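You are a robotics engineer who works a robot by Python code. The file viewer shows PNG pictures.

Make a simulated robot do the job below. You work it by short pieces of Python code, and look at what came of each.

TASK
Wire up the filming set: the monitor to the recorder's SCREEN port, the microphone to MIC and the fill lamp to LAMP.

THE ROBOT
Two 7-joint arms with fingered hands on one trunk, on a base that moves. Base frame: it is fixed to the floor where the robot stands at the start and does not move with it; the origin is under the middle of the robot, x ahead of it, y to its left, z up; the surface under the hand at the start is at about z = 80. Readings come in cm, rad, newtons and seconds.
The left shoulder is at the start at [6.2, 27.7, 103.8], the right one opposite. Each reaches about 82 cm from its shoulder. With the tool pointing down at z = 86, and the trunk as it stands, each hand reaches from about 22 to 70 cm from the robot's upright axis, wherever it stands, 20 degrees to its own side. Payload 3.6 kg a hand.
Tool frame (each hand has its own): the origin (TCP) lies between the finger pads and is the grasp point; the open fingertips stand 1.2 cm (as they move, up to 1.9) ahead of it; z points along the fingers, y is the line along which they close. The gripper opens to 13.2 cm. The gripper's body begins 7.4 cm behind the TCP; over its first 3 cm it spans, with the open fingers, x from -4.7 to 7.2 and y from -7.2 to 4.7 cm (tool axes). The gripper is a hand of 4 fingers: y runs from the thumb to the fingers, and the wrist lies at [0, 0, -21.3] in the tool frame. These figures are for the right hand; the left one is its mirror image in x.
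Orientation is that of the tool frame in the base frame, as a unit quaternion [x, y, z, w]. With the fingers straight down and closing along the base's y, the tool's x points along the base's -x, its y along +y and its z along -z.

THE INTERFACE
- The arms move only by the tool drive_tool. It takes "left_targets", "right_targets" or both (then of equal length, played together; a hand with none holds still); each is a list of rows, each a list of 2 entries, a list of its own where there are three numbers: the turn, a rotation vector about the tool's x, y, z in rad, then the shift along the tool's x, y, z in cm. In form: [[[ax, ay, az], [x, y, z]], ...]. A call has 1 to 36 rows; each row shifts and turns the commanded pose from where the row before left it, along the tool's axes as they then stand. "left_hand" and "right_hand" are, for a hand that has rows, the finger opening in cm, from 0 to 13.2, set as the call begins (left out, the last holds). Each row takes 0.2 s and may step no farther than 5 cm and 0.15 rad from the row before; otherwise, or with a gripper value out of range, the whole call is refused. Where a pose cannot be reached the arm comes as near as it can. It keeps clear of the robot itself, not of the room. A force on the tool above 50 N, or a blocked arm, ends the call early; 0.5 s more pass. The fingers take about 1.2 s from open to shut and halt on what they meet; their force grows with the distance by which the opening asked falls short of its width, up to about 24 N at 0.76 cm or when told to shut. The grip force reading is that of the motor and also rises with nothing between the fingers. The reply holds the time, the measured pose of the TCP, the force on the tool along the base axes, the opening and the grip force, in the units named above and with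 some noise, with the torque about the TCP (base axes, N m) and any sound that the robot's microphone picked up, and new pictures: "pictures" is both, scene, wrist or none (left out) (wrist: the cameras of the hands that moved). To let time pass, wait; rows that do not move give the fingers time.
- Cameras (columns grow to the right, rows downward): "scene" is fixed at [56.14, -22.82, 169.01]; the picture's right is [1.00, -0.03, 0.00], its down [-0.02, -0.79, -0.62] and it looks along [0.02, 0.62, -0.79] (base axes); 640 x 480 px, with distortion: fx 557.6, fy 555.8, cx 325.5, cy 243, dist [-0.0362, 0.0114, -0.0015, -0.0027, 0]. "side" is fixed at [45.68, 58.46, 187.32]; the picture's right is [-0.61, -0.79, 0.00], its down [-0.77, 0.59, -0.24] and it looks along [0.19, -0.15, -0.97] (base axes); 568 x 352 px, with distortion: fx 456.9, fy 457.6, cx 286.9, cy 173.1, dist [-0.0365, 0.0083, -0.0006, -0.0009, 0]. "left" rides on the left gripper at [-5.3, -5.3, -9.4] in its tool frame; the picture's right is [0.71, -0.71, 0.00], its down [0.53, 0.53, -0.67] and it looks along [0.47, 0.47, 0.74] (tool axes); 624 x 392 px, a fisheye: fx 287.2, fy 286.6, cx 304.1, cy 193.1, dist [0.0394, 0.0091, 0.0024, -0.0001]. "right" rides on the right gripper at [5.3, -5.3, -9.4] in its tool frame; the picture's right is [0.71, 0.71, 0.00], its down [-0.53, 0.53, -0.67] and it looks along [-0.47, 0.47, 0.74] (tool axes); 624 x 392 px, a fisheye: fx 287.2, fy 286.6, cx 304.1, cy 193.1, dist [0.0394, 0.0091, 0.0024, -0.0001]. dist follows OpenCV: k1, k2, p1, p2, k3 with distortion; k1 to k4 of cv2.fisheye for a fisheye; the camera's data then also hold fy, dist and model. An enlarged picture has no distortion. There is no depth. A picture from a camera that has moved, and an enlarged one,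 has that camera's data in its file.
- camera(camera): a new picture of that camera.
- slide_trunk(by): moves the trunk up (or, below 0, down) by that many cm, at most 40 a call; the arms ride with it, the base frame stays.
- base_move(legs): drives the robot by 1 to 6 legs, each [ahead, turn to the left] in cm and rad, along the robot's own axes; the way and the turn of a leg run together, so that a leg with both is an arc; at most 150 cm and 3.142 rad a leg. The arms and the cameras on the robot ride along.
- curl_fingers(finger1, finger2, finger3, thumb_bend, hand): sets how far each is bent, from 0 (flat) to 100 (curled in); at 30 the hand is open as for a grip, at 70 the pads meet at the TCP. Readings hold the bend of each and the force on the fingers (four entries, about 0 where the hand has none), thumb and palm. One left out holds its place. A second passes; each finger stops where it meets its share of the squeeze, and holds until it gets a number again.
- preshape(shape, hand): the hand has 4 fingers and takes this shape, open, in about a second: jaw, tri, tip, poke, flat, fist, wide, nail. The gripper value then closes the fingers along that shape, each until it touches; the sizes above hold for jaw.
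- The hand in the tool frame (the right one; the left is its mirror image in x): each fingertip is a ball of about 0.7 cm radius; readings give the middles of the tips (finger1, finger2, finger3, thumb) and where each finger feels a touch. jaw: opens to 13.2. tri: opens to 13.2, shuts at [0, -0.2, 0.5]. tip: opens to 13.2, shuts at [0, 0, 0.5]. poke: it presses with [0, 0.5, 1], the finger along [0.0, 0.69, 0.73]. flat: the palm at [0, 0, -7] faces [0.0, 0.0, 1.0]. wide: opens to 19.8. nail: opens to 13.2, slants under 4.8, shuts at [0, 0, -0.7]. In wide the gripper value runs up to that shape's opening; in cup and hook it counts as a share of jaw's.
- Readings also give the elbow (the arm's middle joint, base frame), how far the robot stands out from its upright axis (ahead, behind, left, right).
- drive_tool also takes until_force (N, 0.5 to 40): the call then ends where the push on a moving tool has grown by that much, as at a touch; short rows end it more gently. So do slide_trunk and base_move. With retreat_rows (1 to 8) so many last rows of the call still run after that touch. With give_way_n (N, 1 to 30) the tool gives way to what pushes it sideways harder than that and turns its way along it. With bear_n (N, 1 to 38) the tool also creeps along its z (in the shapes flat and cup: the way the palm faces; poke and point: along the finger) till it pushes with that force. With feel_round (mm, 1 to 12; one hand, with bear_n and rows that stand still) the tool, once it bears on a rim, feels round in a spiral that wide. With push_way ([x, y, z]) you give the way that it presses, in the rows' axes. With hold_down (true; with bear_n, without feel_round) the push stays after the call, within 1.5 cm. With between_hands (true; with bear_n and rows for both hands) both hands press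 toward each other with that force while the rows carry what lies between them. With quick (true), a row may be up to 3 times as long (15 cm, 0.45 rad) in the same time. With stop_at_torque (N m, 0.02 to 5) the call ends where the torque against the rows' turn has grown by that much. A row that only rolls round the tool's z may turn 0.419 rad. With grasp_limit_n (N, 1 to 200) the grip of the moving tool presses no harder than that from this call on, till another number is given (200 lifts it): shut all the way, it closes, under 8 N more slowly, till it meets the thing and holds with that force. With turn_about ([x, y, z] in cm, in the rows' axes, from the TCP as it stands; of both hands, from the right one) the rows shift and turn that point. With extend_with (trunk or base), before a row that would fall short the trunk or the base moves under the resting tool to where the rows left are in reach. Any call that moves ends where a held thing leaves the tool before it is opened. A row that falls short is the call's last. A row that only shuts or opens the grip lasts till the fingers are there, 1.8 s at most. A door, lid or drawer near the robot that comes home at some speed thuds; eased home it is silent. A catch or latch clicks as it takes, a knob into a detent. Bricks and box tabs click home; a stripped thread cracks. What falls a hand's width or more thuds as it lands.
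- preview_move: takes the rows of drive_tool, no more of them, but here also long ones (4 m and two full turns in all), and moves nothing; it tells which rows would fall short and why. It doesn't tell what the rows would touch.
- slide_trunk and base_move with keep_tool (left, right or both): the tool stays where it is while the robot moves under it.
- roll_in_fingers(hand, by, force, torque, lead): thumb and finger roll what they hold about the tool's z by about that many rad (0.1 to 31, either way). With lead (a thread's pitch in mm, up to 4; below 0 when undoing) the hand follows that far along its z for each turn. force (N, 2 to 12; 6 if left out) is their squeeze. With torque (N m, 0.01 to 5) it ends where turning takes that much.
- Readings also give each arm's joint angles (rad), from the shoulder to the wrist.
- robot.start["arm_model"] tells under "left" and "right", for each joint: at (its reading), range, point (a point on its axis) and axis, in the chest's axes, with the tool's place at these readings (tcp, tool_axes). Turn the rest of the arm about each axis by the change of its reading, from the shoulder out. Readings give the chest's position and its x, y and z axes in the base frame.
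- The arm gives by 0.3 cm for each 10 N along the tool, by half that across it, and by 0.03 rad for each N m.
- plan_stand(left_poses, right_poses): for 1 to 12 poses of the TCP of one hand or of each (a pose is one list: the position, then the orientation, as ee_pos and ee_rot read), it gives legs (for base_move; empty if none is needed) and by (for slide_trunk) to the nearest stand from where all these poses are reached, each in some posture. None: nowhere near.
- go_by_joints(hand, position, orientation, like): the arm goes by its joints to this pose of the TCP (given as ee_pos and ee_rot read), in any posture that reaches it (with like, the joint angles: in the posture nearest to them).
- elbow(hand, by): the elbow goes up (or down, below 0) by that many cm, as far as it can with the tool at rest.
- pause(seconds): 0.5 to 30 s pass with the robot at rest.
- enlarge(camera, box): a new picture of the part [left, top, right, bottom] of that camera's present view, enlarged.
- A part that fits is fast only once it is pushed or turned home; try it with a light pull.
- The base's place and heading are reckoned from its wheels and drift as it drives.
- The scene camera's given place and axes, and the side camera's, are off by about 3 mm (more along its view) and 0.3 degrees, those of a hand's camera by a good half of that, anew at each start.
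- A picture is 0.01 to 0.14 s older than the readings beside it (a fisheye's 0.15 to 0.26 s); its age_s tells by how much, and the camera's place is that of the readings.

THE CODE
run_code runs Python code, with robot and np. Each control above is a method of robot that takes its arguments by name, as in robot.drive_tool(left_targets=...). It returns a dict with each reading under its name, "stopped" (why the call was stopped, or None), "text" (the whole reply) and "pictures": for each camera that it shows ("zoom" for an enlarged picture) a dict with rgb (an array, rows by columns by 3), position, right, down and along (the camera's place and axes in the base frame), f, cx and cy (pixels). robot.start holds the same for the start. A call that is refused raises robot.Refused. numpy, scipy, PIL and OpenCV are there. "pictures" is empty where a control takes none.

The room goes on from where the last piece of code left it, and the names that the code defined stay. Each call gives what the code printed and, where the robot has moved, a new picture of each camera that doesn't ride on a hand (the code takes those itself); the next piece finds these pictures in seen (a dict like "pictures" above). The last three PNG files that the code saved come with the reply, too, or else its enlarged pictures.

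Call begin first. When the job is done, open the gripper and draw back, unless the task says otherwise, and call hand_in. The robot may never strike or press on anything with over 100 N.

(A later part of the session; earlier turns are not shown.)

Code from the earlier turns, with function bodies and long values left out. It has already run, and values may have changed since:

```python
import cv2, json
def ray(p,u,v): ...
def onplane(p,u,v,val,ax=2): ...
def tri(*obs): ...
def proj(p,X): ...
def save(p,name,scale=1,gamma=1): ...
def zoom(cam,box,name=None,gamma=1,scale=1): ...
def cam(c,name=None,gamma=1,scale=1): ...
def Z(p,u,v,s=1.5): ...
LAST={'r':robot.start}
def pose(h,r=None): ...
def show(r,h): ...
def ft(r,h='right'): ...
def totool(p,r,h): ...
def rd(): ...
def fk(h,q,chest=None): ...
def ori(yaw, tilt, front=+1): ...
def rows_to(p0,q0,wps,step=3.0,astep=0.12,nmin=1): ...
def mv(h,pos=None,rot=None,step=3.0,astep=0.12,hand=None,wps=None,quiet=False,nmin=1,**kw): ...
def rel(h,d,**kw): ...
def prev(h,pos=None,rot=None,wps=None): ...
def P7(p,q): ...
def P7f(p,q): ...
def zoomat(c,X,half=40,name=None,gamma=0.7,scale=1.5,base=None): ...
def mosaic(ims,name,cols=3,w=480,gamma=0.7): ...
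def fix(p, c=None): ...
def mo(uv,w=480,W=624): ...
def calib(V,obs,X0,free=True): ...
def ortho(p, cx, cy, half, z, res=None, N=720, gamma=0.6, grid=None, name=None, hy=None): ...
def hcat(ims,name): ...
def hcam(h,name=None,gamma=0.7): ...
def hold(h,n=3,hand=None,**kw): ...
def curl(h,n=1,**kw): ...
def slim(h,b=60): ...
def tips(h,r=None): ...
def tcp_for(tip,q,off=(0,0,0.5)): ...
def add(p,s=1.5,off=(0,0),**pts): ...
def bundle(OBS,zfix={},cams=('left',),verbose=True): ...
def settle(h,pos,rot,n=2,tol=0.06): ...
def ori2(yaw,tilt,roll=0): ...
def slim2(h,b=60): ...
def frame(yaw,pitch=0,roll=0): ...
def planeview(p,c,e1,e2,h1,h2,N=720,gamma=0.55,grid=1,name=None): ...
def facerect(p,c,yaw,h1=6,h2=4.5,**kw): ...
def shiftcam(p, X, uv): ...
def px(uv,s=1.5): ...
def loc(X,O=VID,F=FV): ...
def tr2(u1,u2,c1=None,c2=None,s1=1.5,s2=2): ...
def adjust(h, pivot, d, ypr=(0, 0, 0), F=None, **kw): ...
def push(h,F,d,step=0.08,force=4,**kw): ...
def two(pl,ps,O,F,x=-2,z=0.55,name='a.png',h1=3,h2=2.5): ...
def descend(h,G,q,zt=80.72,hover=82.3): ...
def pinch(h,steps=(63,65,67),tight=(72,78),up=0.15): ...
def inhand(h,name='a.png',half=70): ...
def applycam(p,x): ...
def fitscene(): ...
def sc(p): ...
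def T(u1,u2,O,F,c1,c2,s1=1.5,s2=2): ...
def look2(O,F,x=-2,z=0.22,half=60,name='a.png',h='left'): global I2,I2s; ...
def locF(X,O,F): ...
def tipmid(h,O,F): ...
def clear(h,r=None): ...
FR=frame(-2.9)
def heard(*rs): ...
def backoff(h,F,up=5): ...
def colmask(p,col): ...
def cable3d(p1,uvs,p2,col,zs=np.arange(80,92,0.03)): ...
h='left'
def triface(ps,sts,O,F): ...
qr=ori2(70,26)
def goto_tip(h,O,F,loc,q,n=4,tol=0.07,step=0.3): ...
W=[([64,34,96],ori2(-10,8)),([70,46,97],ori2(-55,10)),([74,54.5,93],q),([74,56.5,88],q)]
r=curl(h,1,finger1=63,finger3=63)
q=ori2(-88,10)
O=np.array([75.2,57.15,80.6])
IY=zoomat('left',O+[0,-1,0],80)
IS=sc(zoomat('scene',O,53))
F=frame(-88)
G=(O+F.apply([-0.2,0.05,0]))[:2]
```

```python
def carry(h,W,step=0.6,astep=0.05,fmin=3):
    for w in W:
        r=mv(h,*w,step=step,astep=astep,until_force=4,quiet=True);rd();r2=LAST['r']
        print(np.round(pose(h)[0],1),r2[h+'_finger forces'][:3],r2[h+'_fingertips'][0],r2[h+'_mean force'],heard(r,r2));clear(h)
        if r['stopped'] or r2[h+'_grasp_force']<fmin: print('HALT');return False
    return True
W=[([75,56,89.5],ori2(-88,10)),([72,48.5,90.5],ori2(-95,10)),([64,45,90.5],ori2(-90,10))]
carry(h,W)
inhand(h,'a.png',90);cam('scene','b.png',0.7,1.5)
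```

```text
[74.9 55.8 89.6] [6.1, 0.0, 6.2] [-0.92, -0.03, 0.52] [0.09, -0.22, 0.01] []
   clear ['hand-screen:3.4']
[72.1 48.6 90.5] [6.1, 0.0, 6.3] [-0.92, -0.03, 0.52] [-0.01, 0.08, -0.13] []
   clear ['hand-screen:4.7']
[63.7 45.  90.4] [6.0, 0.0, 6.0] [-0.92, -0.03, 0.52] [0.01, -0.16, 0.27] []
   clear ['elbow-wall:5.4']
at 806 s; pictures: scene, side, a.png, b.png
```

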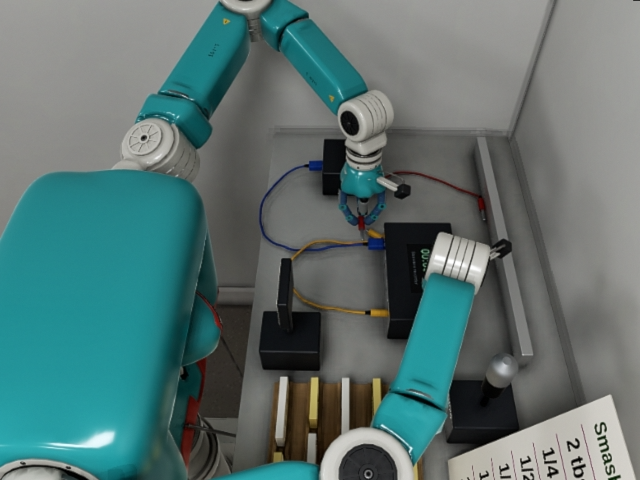

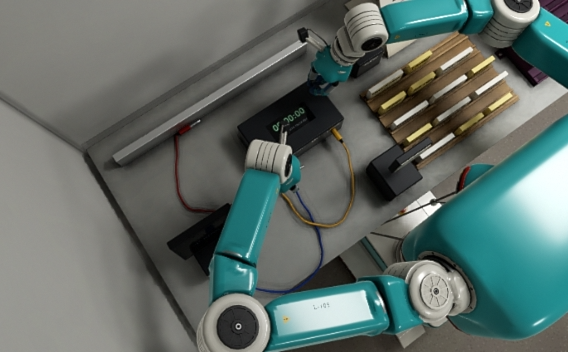

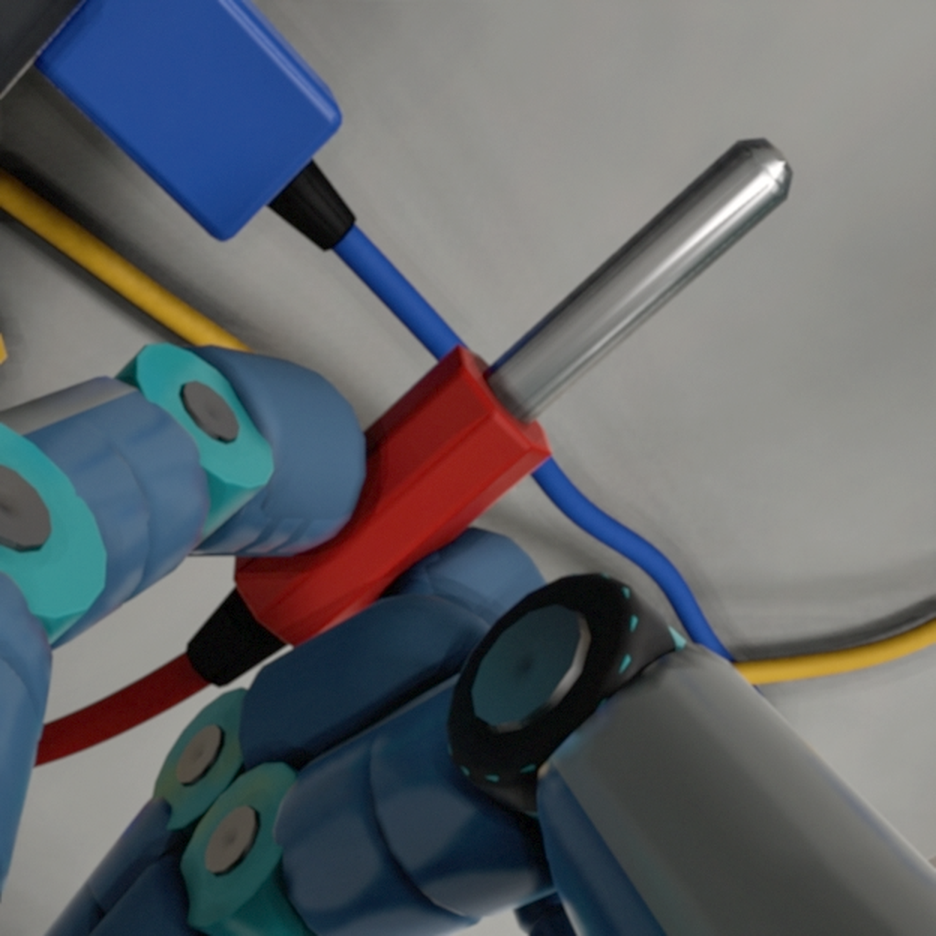

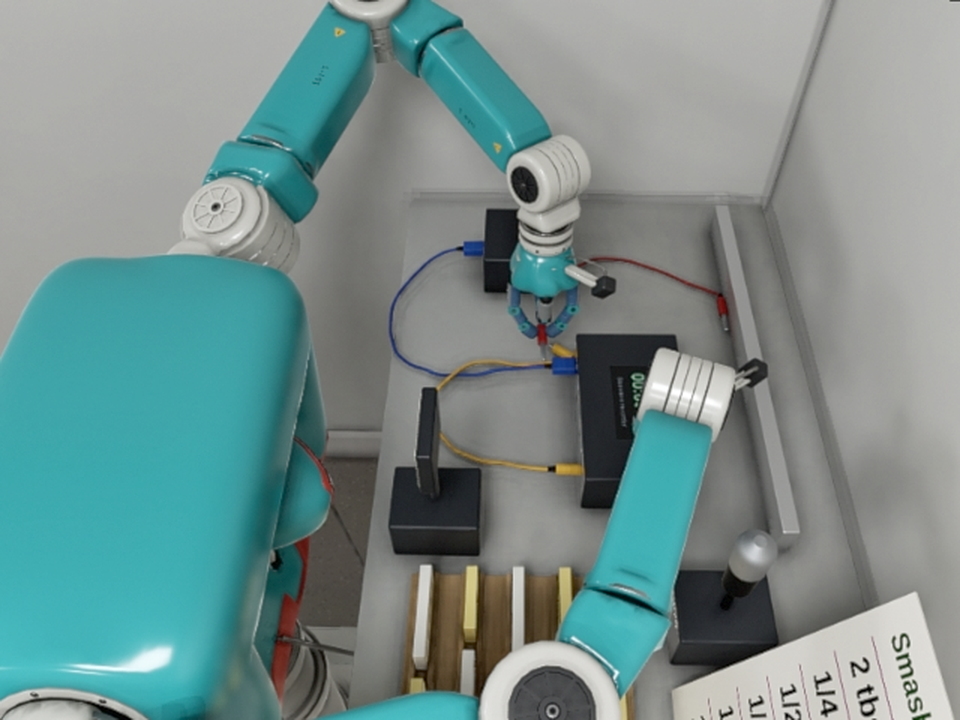

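```python
MP=np.array([67.8,33.3,83.85])
W=[([60,38,89.5],ori2(-75,10)),([59,34.5,88.5],ori2(-40,10))]
ok=carry(h,W)
inhand(h,'a.png',90)
q=ori2(-2.5,10)
if ok: ok=carry(h,[(tcp_for(MP+FR.apply([-7.5,0,0.4]),q),q)])
inhand(h,'b.png',90);cam('scene','c.png',0.7,1.5)
```

```text
[60.  38.  89.4] [6.1, 0.0, 6.1] [-0.92, -0.03, 0.52] [0.13, -0.17, -0.23] []
   clear []
[59.2 34.6 88.6] [6.1, 0.1, 6.1] [-0.92, -0.03, 0.52] [0.23, -0.1, -0.08] []
   clear ['hand-lamp head:5.0']
[60.2 33.4 84.8] [6.1, 0.1, 6.1] [-0.92, -0.03, 0.52] [-0.06, -0.25, 0.21] []
   clear ['fore-lamp head:4.4', 'wrist-lamp head:2.8', 'hand-lamp head:3.1']
at 817 s; pictures: scene, side, a.png, b.png, c.png
```

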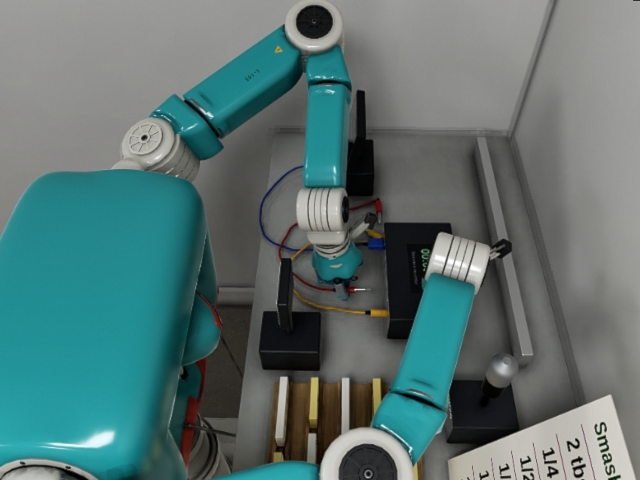

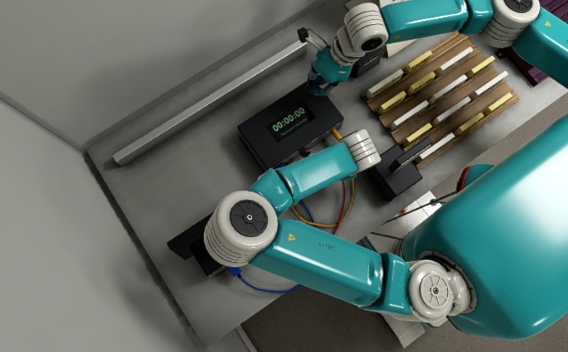

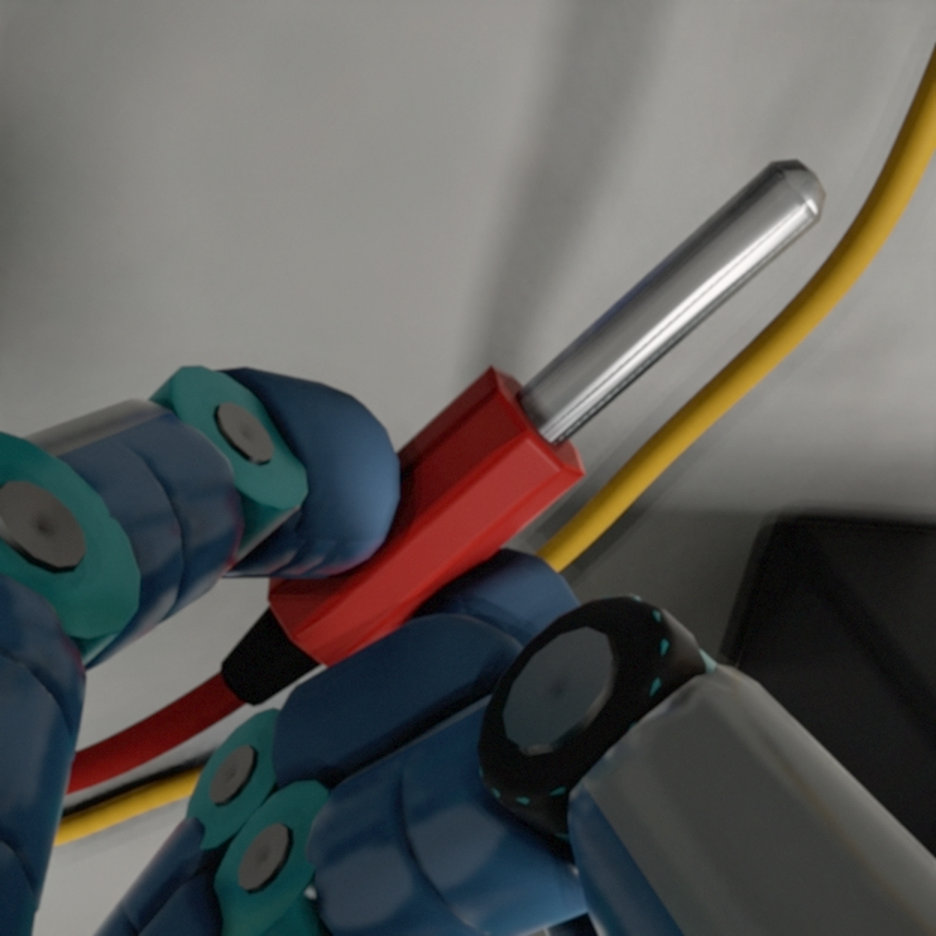

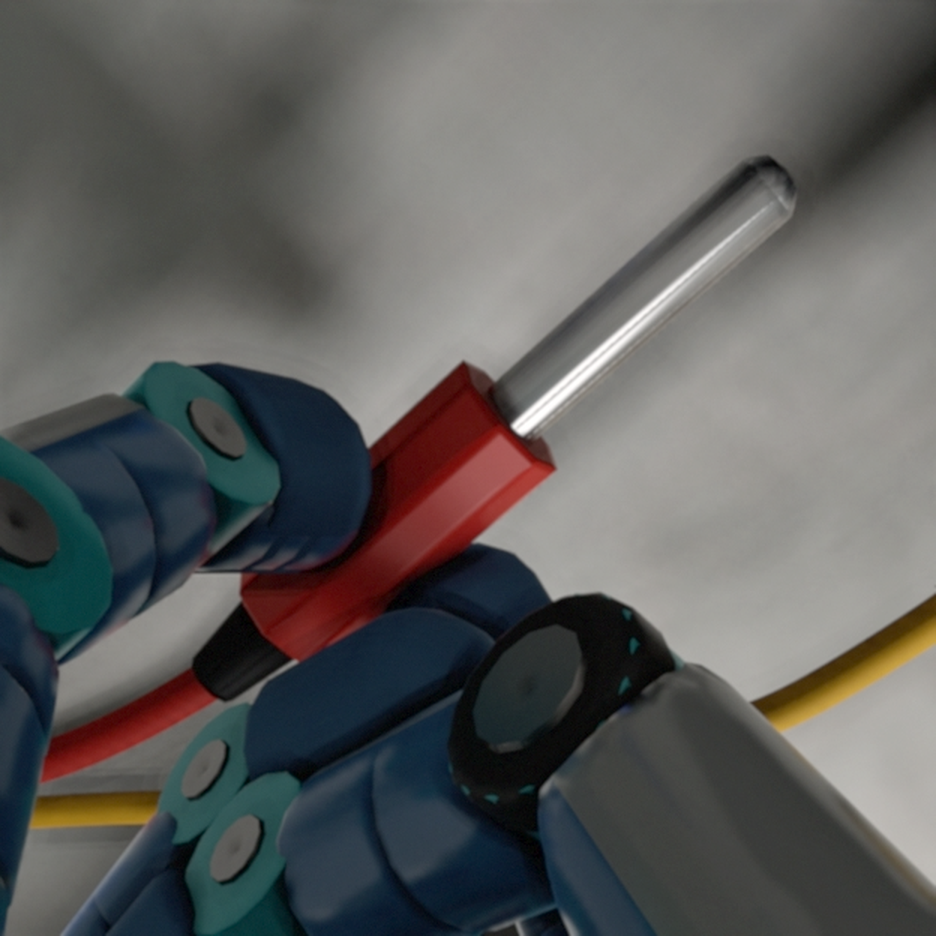

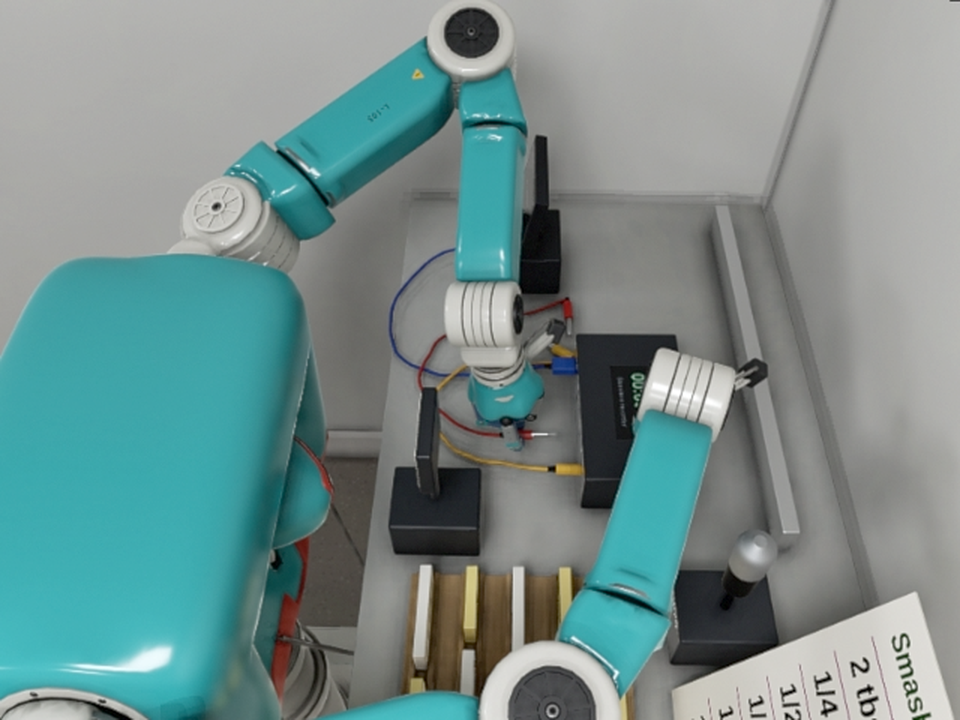

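```python
PP=[]
for d in ([-7.5,3.5,0.4],[-7.5,0,0.4],[-5.5,0,0.4]):
    goto_tip(h,MP,FR,d,q,n=1,step=0.6)
    PP.append(zoomat('left',MP,55))
hcat([facerect(p,MP,-2.9,h1=1.5,h2=1.5,N=480,grid=0.25) for p in PP],'a.png')
hcat([cv2.resize((255*(p['rgb']/255.)**0.5).astype(np.uint8),(480,480)) for p in PP],'b.png')
I2=zoomat(h,MP+FR.apply([-2.5,0,0]),85);I2s=sc(zoomat('scene',MP+FR.apply([-2,-1,0]),53));two(I2,I2s,MP,FR,x=-3,z=0,name='c.png',h1=4);print(tipmid(h,MP,FR))
```

```text
tip at [-7.671  3.574  0.398] tries 1
tip at [-7.372  0.002  0.268] tries 1
tip at [-5.481  0.021  0.528] tries 1
[-5.439 -0.003  0.459]
at 824 s; pictures: scene, side, a.png, b.png, c.png
```

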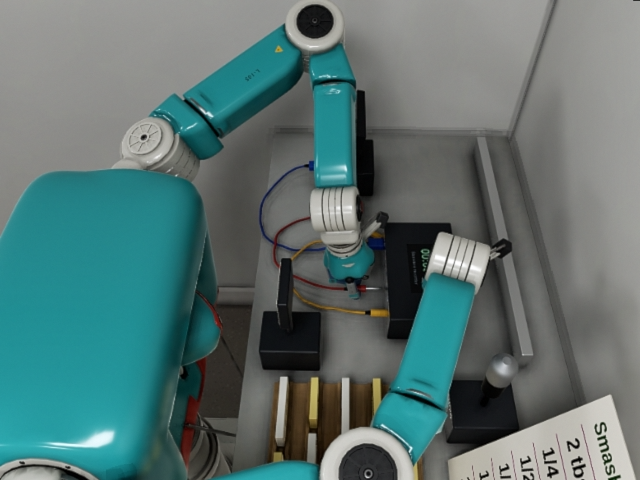

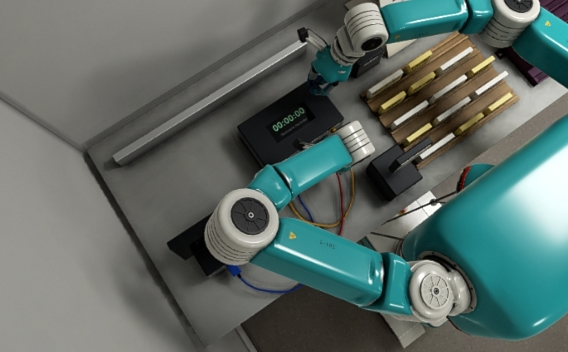

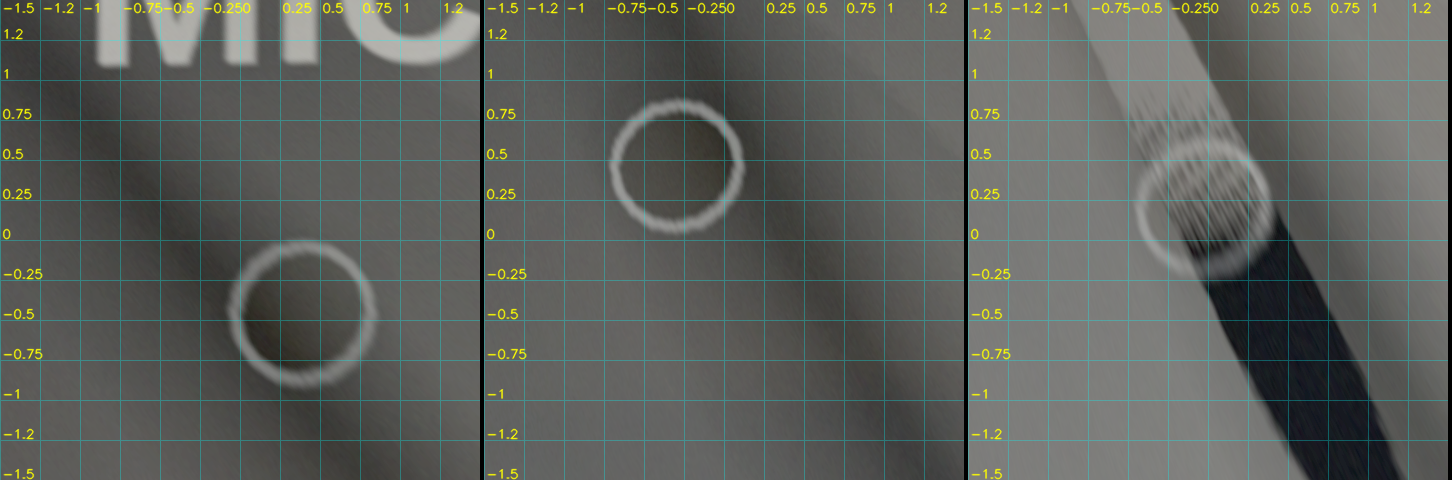

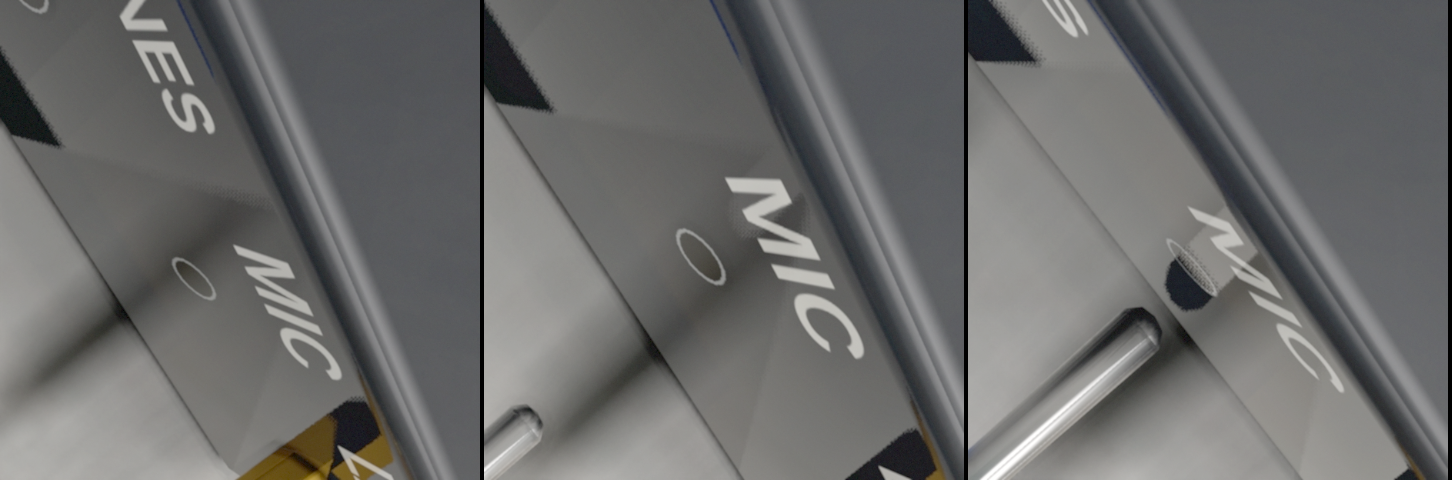

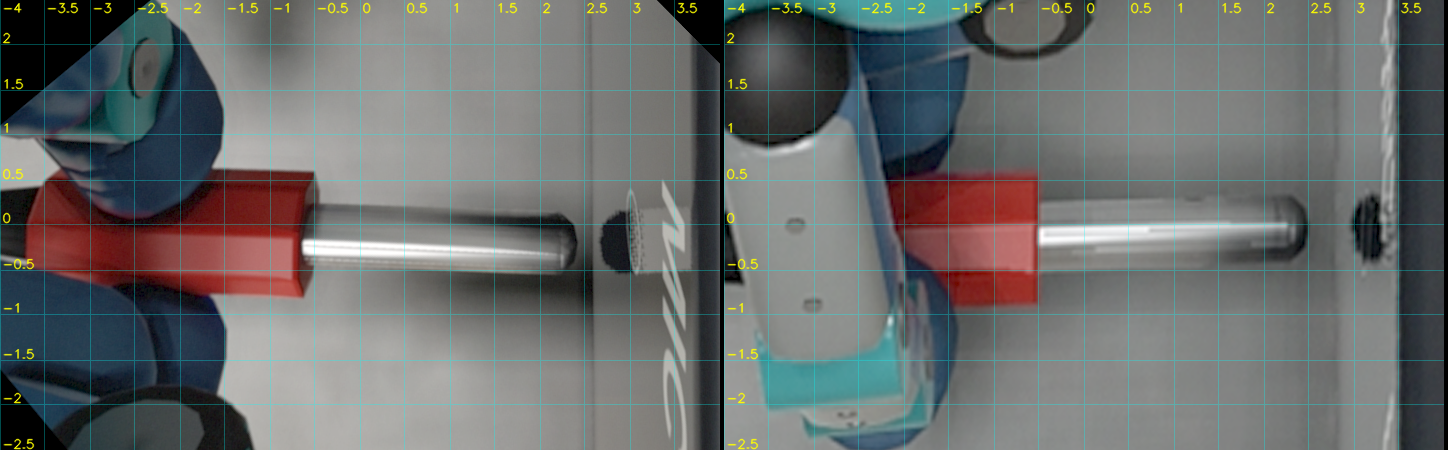

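```python
def look3(O,F,x=-3,name='a.png',h1=4,half=85,h='left'):
    global I2,I2s
    I2=zoomat(h,O+F.apply([x*0.8,0,0]),half);I2s=sc(zoomat('scene',O+F.apply([x*0.7,-1,0]),53));two(I2,I2s,O,F,x=x,z=0,name=name,h1=h1,h2=2);print('tips',tipmid(h,O,F))
r=adjust(h,MP+FR.apply([-0.6,-0.14,0.16]),[0,0.08,-0.13],(0,-3.6,0),FR)
look3(MP,FR)
```

```text
err [-0.009  0.023  0.08 ] [-0.109  0.302  0.014] F [ 0.113  0.136 -0.26 ] None
tips [-5.422  0.099  0.711]
at 826 s; pictures: scene, side, a.png
```

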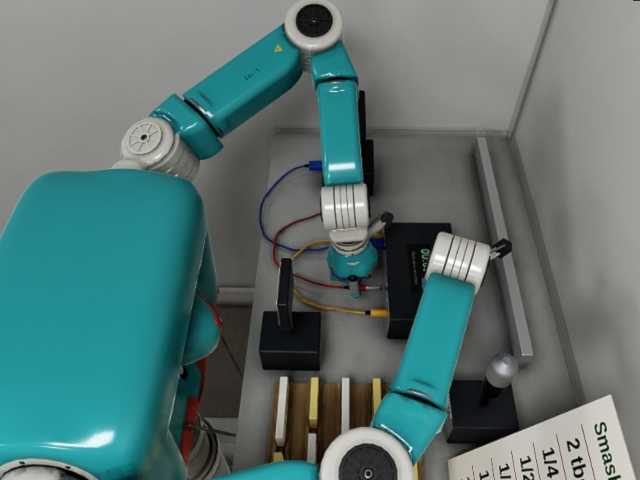

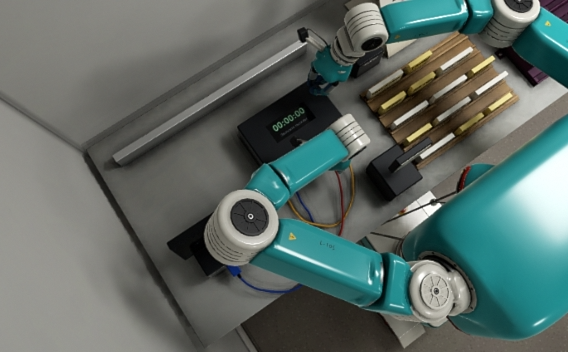

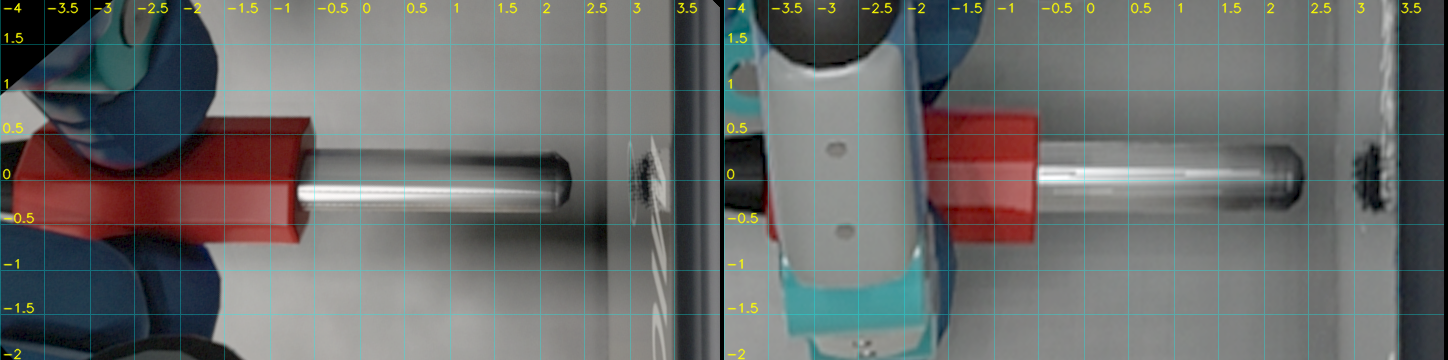

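```python
r=push(h,FR,[1.5,-0.04,-0.04],step=0.1,force=3.5)
look3(MP,FR,x=-2.5)
```

```text
moved [1.503 0.186 0.   ] Fstop [-0.743 -1.139 -0.7  ] F [ 0.319 -0.164  0.   ] fing [5.9, 0.0, 6.1, 0.1, 0.0, 0.0]  []
tips [-3.918  0.285  0.712]
at 830 s; pictures: scene, side, a.png
```

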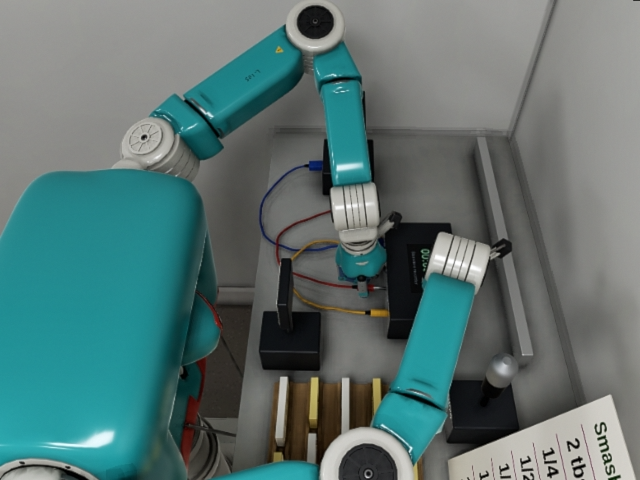

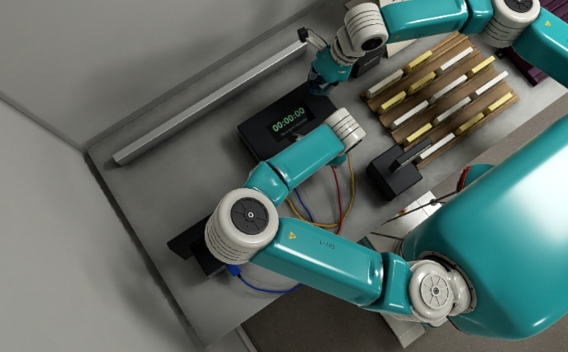

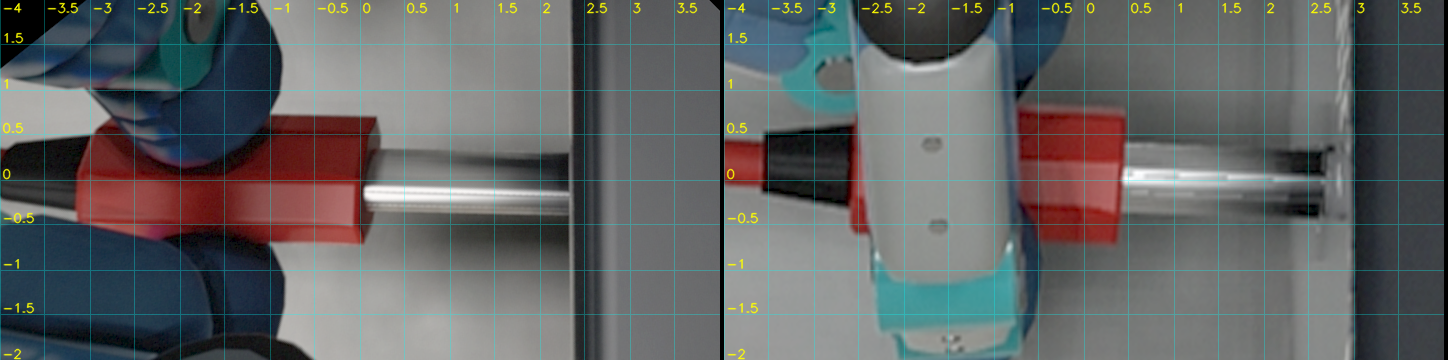

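```python
r=push(h,FR,[2.2,-0.17,-0.05],step=0.12,force=4.5)
look3(MP,FR,x=-2)
```

```text
t=831.8 left pos [64.24 33.63 84.89] z [ 0.109 -0.001 -0.994] y [-0.993  0.047 -0.109] F [-0.9, -0.2, -0.3] w 3.51 g 6.0 elb [56.52, 59.01, 119.11] stop stopped in row 8 (left hand): the force on the tool changed by as much as was asked; the commanded pose now lies on the row's line, as far along as the tool got
moved [ 0.448 -0.148 -0.24 ] Fstop [-0.889 -0.245 -0.3  ] F [-1.351 -0.419 -0.61 ] fing [5.7, 0.0, 6.2, 0.0, 0.0, 0.0] stopped in row 8 (left hand): the force on the tool changed  []
tips [-3.47   0.138  0.472]
at 832 s; pictures: scene, side, a.png
```

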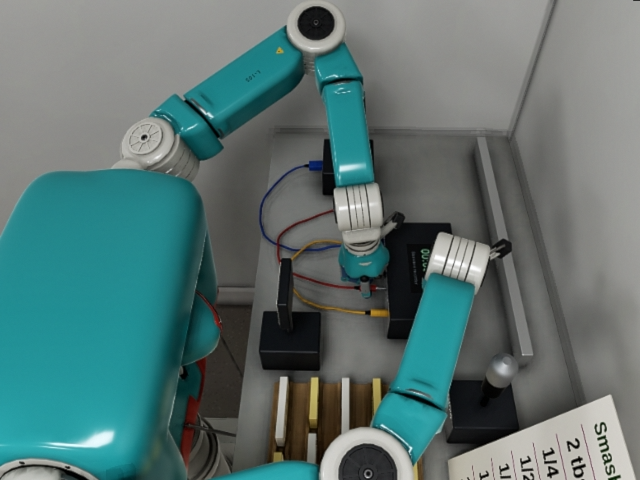

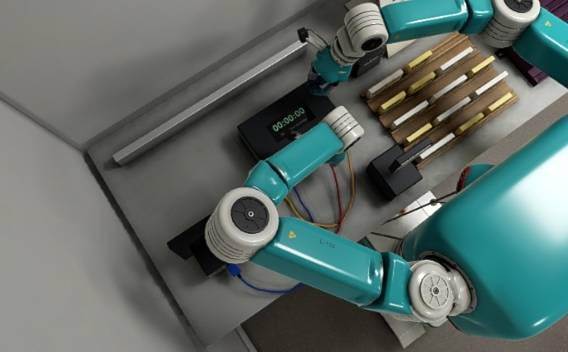

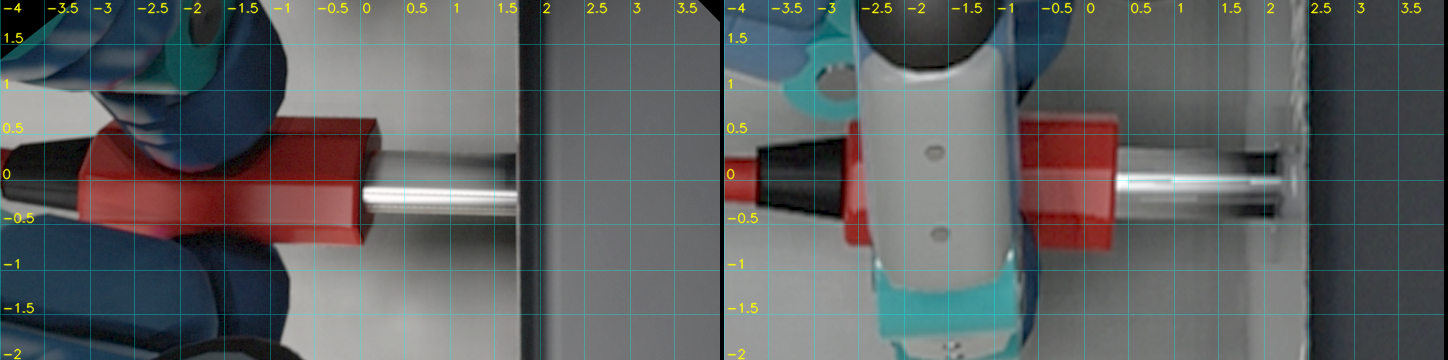

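```python
def rhold(P,qr,zc=87.6,F=14):
    r=mv('right',[P[0],P[1],zc+2],qr,step=0.8,until_force=4,quiet=True)
    r=mv('right',[P[0],P[1],zc],qr,step=0.15,until_force=3,quiet=True);clear('right')
    dn=list(map(float,pose('right')[1].inv().apply([0,0,-1])))
    r=hold('right',8,bear_n=F,push_way=dn,hold_down=True);r=rd();show(r,'right')
r=curl(h,1,finger1=66,finger3=66);r=curl(h,1,finger1=63,finger3=63)
rhold([76.8,27.6],qr)
q=ori2(-2.7,6)
r=mv(h,tcp_for(MP+FR.apply([-5.5,0.05,1.0]),q),q,step=0.3,until_force=3,quiet=True)
goto_tip(h,MP,FR,[-5.5,0.05,0.28],q)
look3(MP,FR,x=-3)
```

```text
t=839.0 right pos [76.87 27.61 88.48] z [ 0.151  0.413 -0.898] y [-0.311 -0.843 -0.439] F [0.4, -0.8, 0.9] w 3.49 g 0.2 elb [59.59, -6.74, 106.55] stop stopped in row 12 (right hand): the force on the tool changed by as much as was asked; the commanded pose now lies on the row's line, as far along as the tool got
   clear ['fore-mic:5.1', 'fore-sign:4.8', 'wrist-mic:4.3', 'hand-mic:5.0']
t=841.5 right pos [76.95 27.54 88.34] z [ 0.153  0.418 -0.895] y [-0.3   -0.844 -0.445] F [-0.1, -1.0, 13.9] w 3.49 g 7.6 elb [59.75, -6.84, 106.61] stop None
tip at [-5.516  0.161  0.142] tries 4
tips [-5.518  0.181  0.157]
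at 850 s; pictures: scene, side, a.png
```

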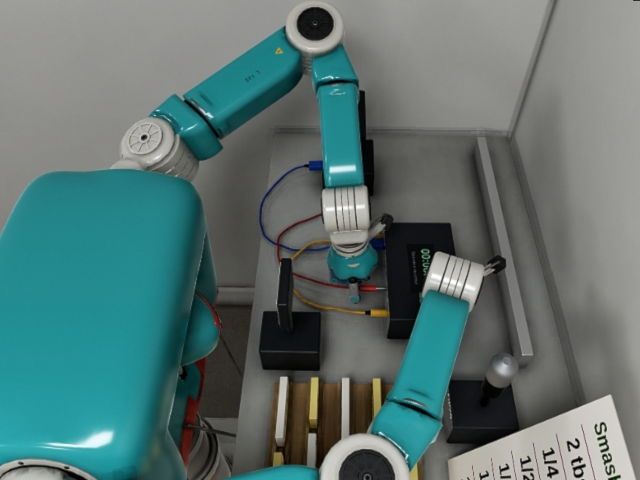

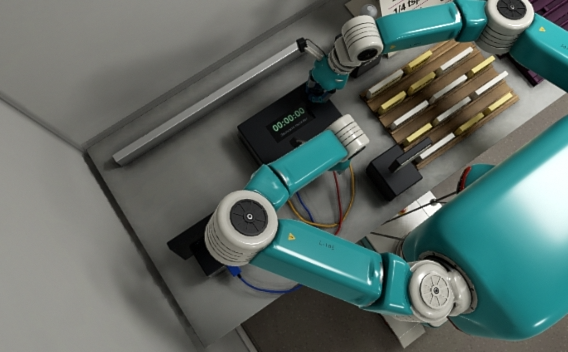

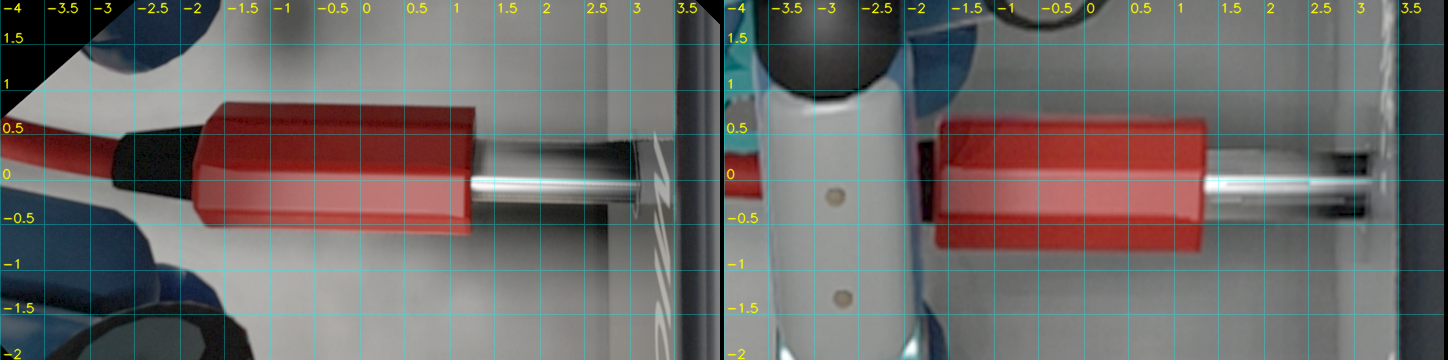

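```python
r=push(h,FR,[0.05,-0.03,-0.17],step=0.06,force=5);print(tipmid(h,MP,FR))
for b in (67,69,71,73):
    r=curl(h,1,finger1=b,finger3=b);print(b,r[h+'_fingertips'][0],r[h+'_fingertips'][2],r[h+'_finger forces'],r[h+'_contact_force'])
rd();look3(MP,FR,x=-3,name='a.png')
r=push(h,FR,[1.3,-0.05,0.1],step=0.15,force=15);ft(LAST['r'],h)
look3(MP,FR,x=-2.5,name='b.png')
```

```text
moved [ 0.118 -0.154 -0.14 ] Fstop [ 0.185  0.31  -0.1  ] F [-0.596  0.1    0.13 ] fing [0.0, 0.0, 0.1, 0.1, 0.1, 0.0]  []
[-5.4    0.026  0.017]
67 [-1.13, 0.02, 0.48] [1.1, 0.03, 0.45] [0.0, 0.0, 0.0, 0.0, 0.0, 0.1] [0.3, 0.8, 0.7]
69 [-0.78, 0.0, 0.46] [0.94, -0.05, 0.5] [2.1, 0.0, 1.8, 0.0, 0.1, 0.1] [0.2, -0.6, -0.2]
71 [-0.88, -0.01, 0.71] [0.59, 0.03, 0.45] [3.9, 0.0, 4.8, 0.0, 0.0, 0.1] [-1.1, -1.5, -0.2]
73 [-0.77, -0.04, 0.52] [0.48, -0.02, 0.25] [3.1, 0.1, 5.4, 0.1, 0.1, 0.1] [0.0, -1.4, 0.6]
tips [-5.357  0.081 -0.08 ]
t=858.9 left pos [62.64 33.54 84.23] z [ 0.089 -0.001 -0.996] y [-0.995  0.045 -0.089] F [-4.2, -1.1, 0.0] w 3.33 g 4.5 elb [56.46, 59.28, 118.49] stop stopped in row 9 (left hand): the force on the tool changed by as much as was asked; the commanded pose now lies on the row's line, as far along as the tool got
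moved [0.24  0.002 0.1  ] Fstop [-4.139 -1.311  0.   ] F [-3.985 -1.974 -1.46 ] fing [4.0, 0.0, 6.4, 0.0, 0.0, 0.1] stopped in row 9 (left hand): the force on the tool changed  []
fingers [[-0.82, 0.05, 0.41], [-0.06, -0.58, -2.32], [0.32, -0.02, 0.31], [-0.05, 2.36, -3.78]] [70.0, 87.0, 72.0, 100.0] 3.33 [4.0, 0.0, 6.4, 0.0, 0.0, 0.1] 5.4
tips [-5.166  0.187  0.04 ]
at 859 s; pictures: scene, side, a.png, b.png
```

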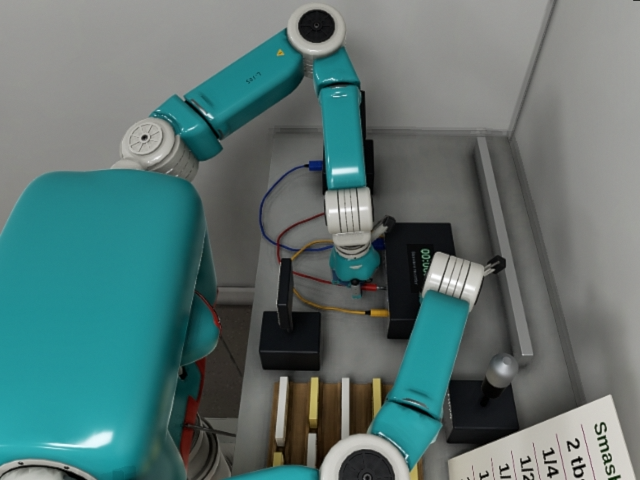

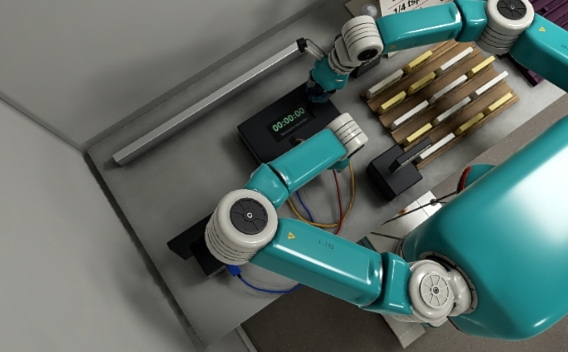

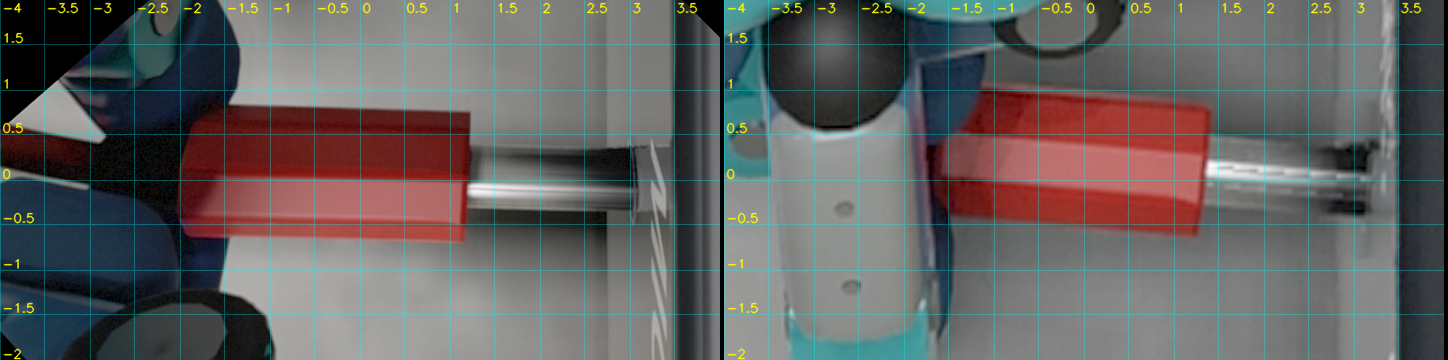

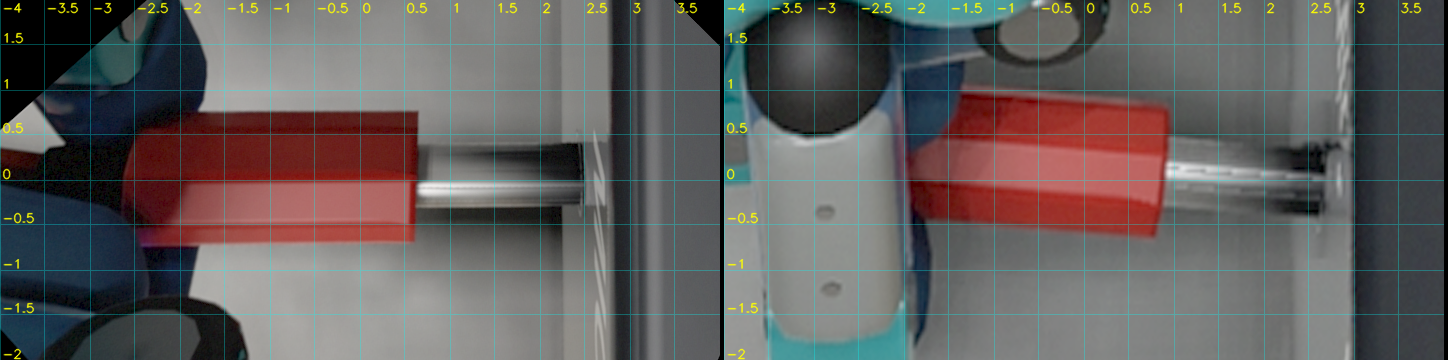

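```python
r=push(h,FR,[-0.1,-0.22,-0.3],step=0.08,force=12);ft(LAST['r'],h)
look3(MP,FR,x=-2.5,name='a.png')
```

```text
moved [ 0.022 -0.039 -0.33 ] Fstop [-3.664 -2.789 -0.2  ] F [-3.408 -1.705  0.07 ] fing [3.0, 0.0, 4.8, 0.1, 0.0, 0.1]  []
fingers [[-0.81, -0.01, 0.3], [-0.06, -0.58, -2.32], [0.13, 0.0, 0.2], [-0.05, 2.36, -3.78]] [70.0, 87.0, 73.0, 100.0] 3.28 [3.0, 0.0, 4.8, 0.1, 0.0, 0.1] 3.5
tips [-5.134  0.239 -0.178]
at 861 s; pictures: scene, side, a.png
```

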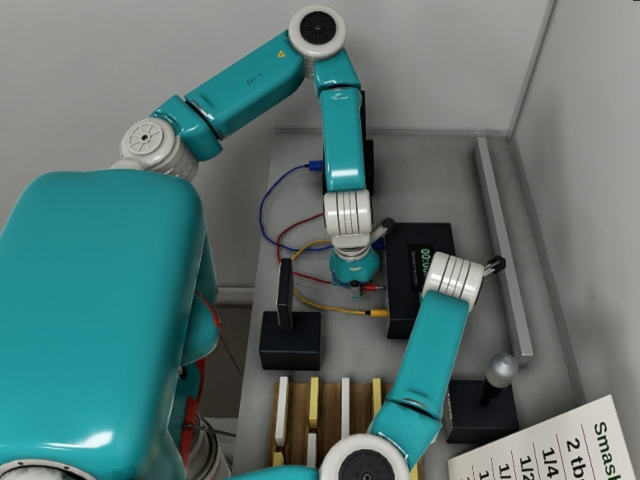

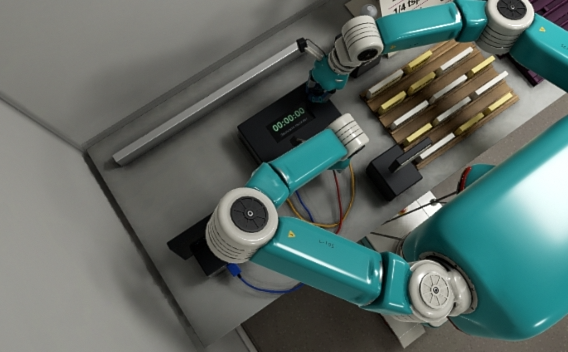

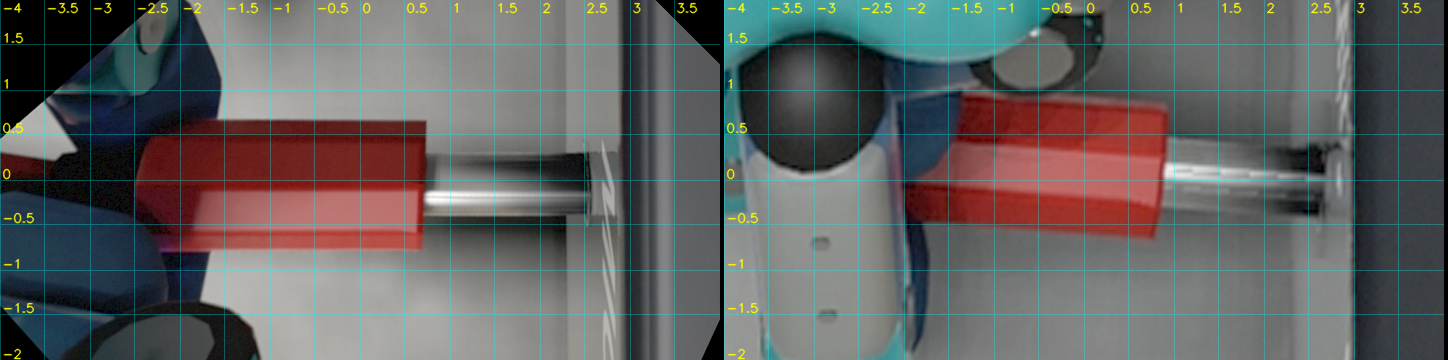

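```python
r=curl(h,2,finger1=63,finger3=63)
r=mv(h,tcp_for(MP+FR.apply([-5.5,0.0,1.1]),q),q,step=0.3,until_force=3,quiet=True)
goto_tip(h,MP,FR,[-5.45,0.0,0.4],q,n=1)
look3(MP,FR,x=-3,name='a.png')
for b in (67,69,70):
    r=curl(h,1,finger1=b,finger3=b);print(b,r[h+'_fingertips'][0],r[h+'_fingertips'][2],r[h+'_finger forces'],r[h+'_contact_force'])
rd();print(FR.inv().apply(LAST['r'][h+'_mean force']));look3(MP,FR,x=-3,name='b.png')
```

```text
tip at [-5.594 -0.205  0.393] tries 1
tips [-5.587 -0.225  0.378]
67 [-1.19, 0.0, 0.52] [1.2, 0.02, 0.52] [0.0, 0.0, 0.0, 0.0, 0.0, 0.1] [-0.2, -0.3, 0.0]
69 [-0.92, 0.02, 0.51] [0.74, 0.06, 0.53] [0.3, 0.0, 0.1, 0.0, 0.0, 0.1] [-0.4, 0.3, 0.0]
70 [-0.44, -0.01, 0.42] [0.51, -0.02, 0.36] [2.1, 0.0, 1.5, 0.1, 0.0, 0.0] [-0.2, 0.7, 0.0]
[-0.013 -0.141  0.97 ]
tips [-5.557  0.001  0.599]
at 870 s; pictures: scene, side, a.png, b.png
```

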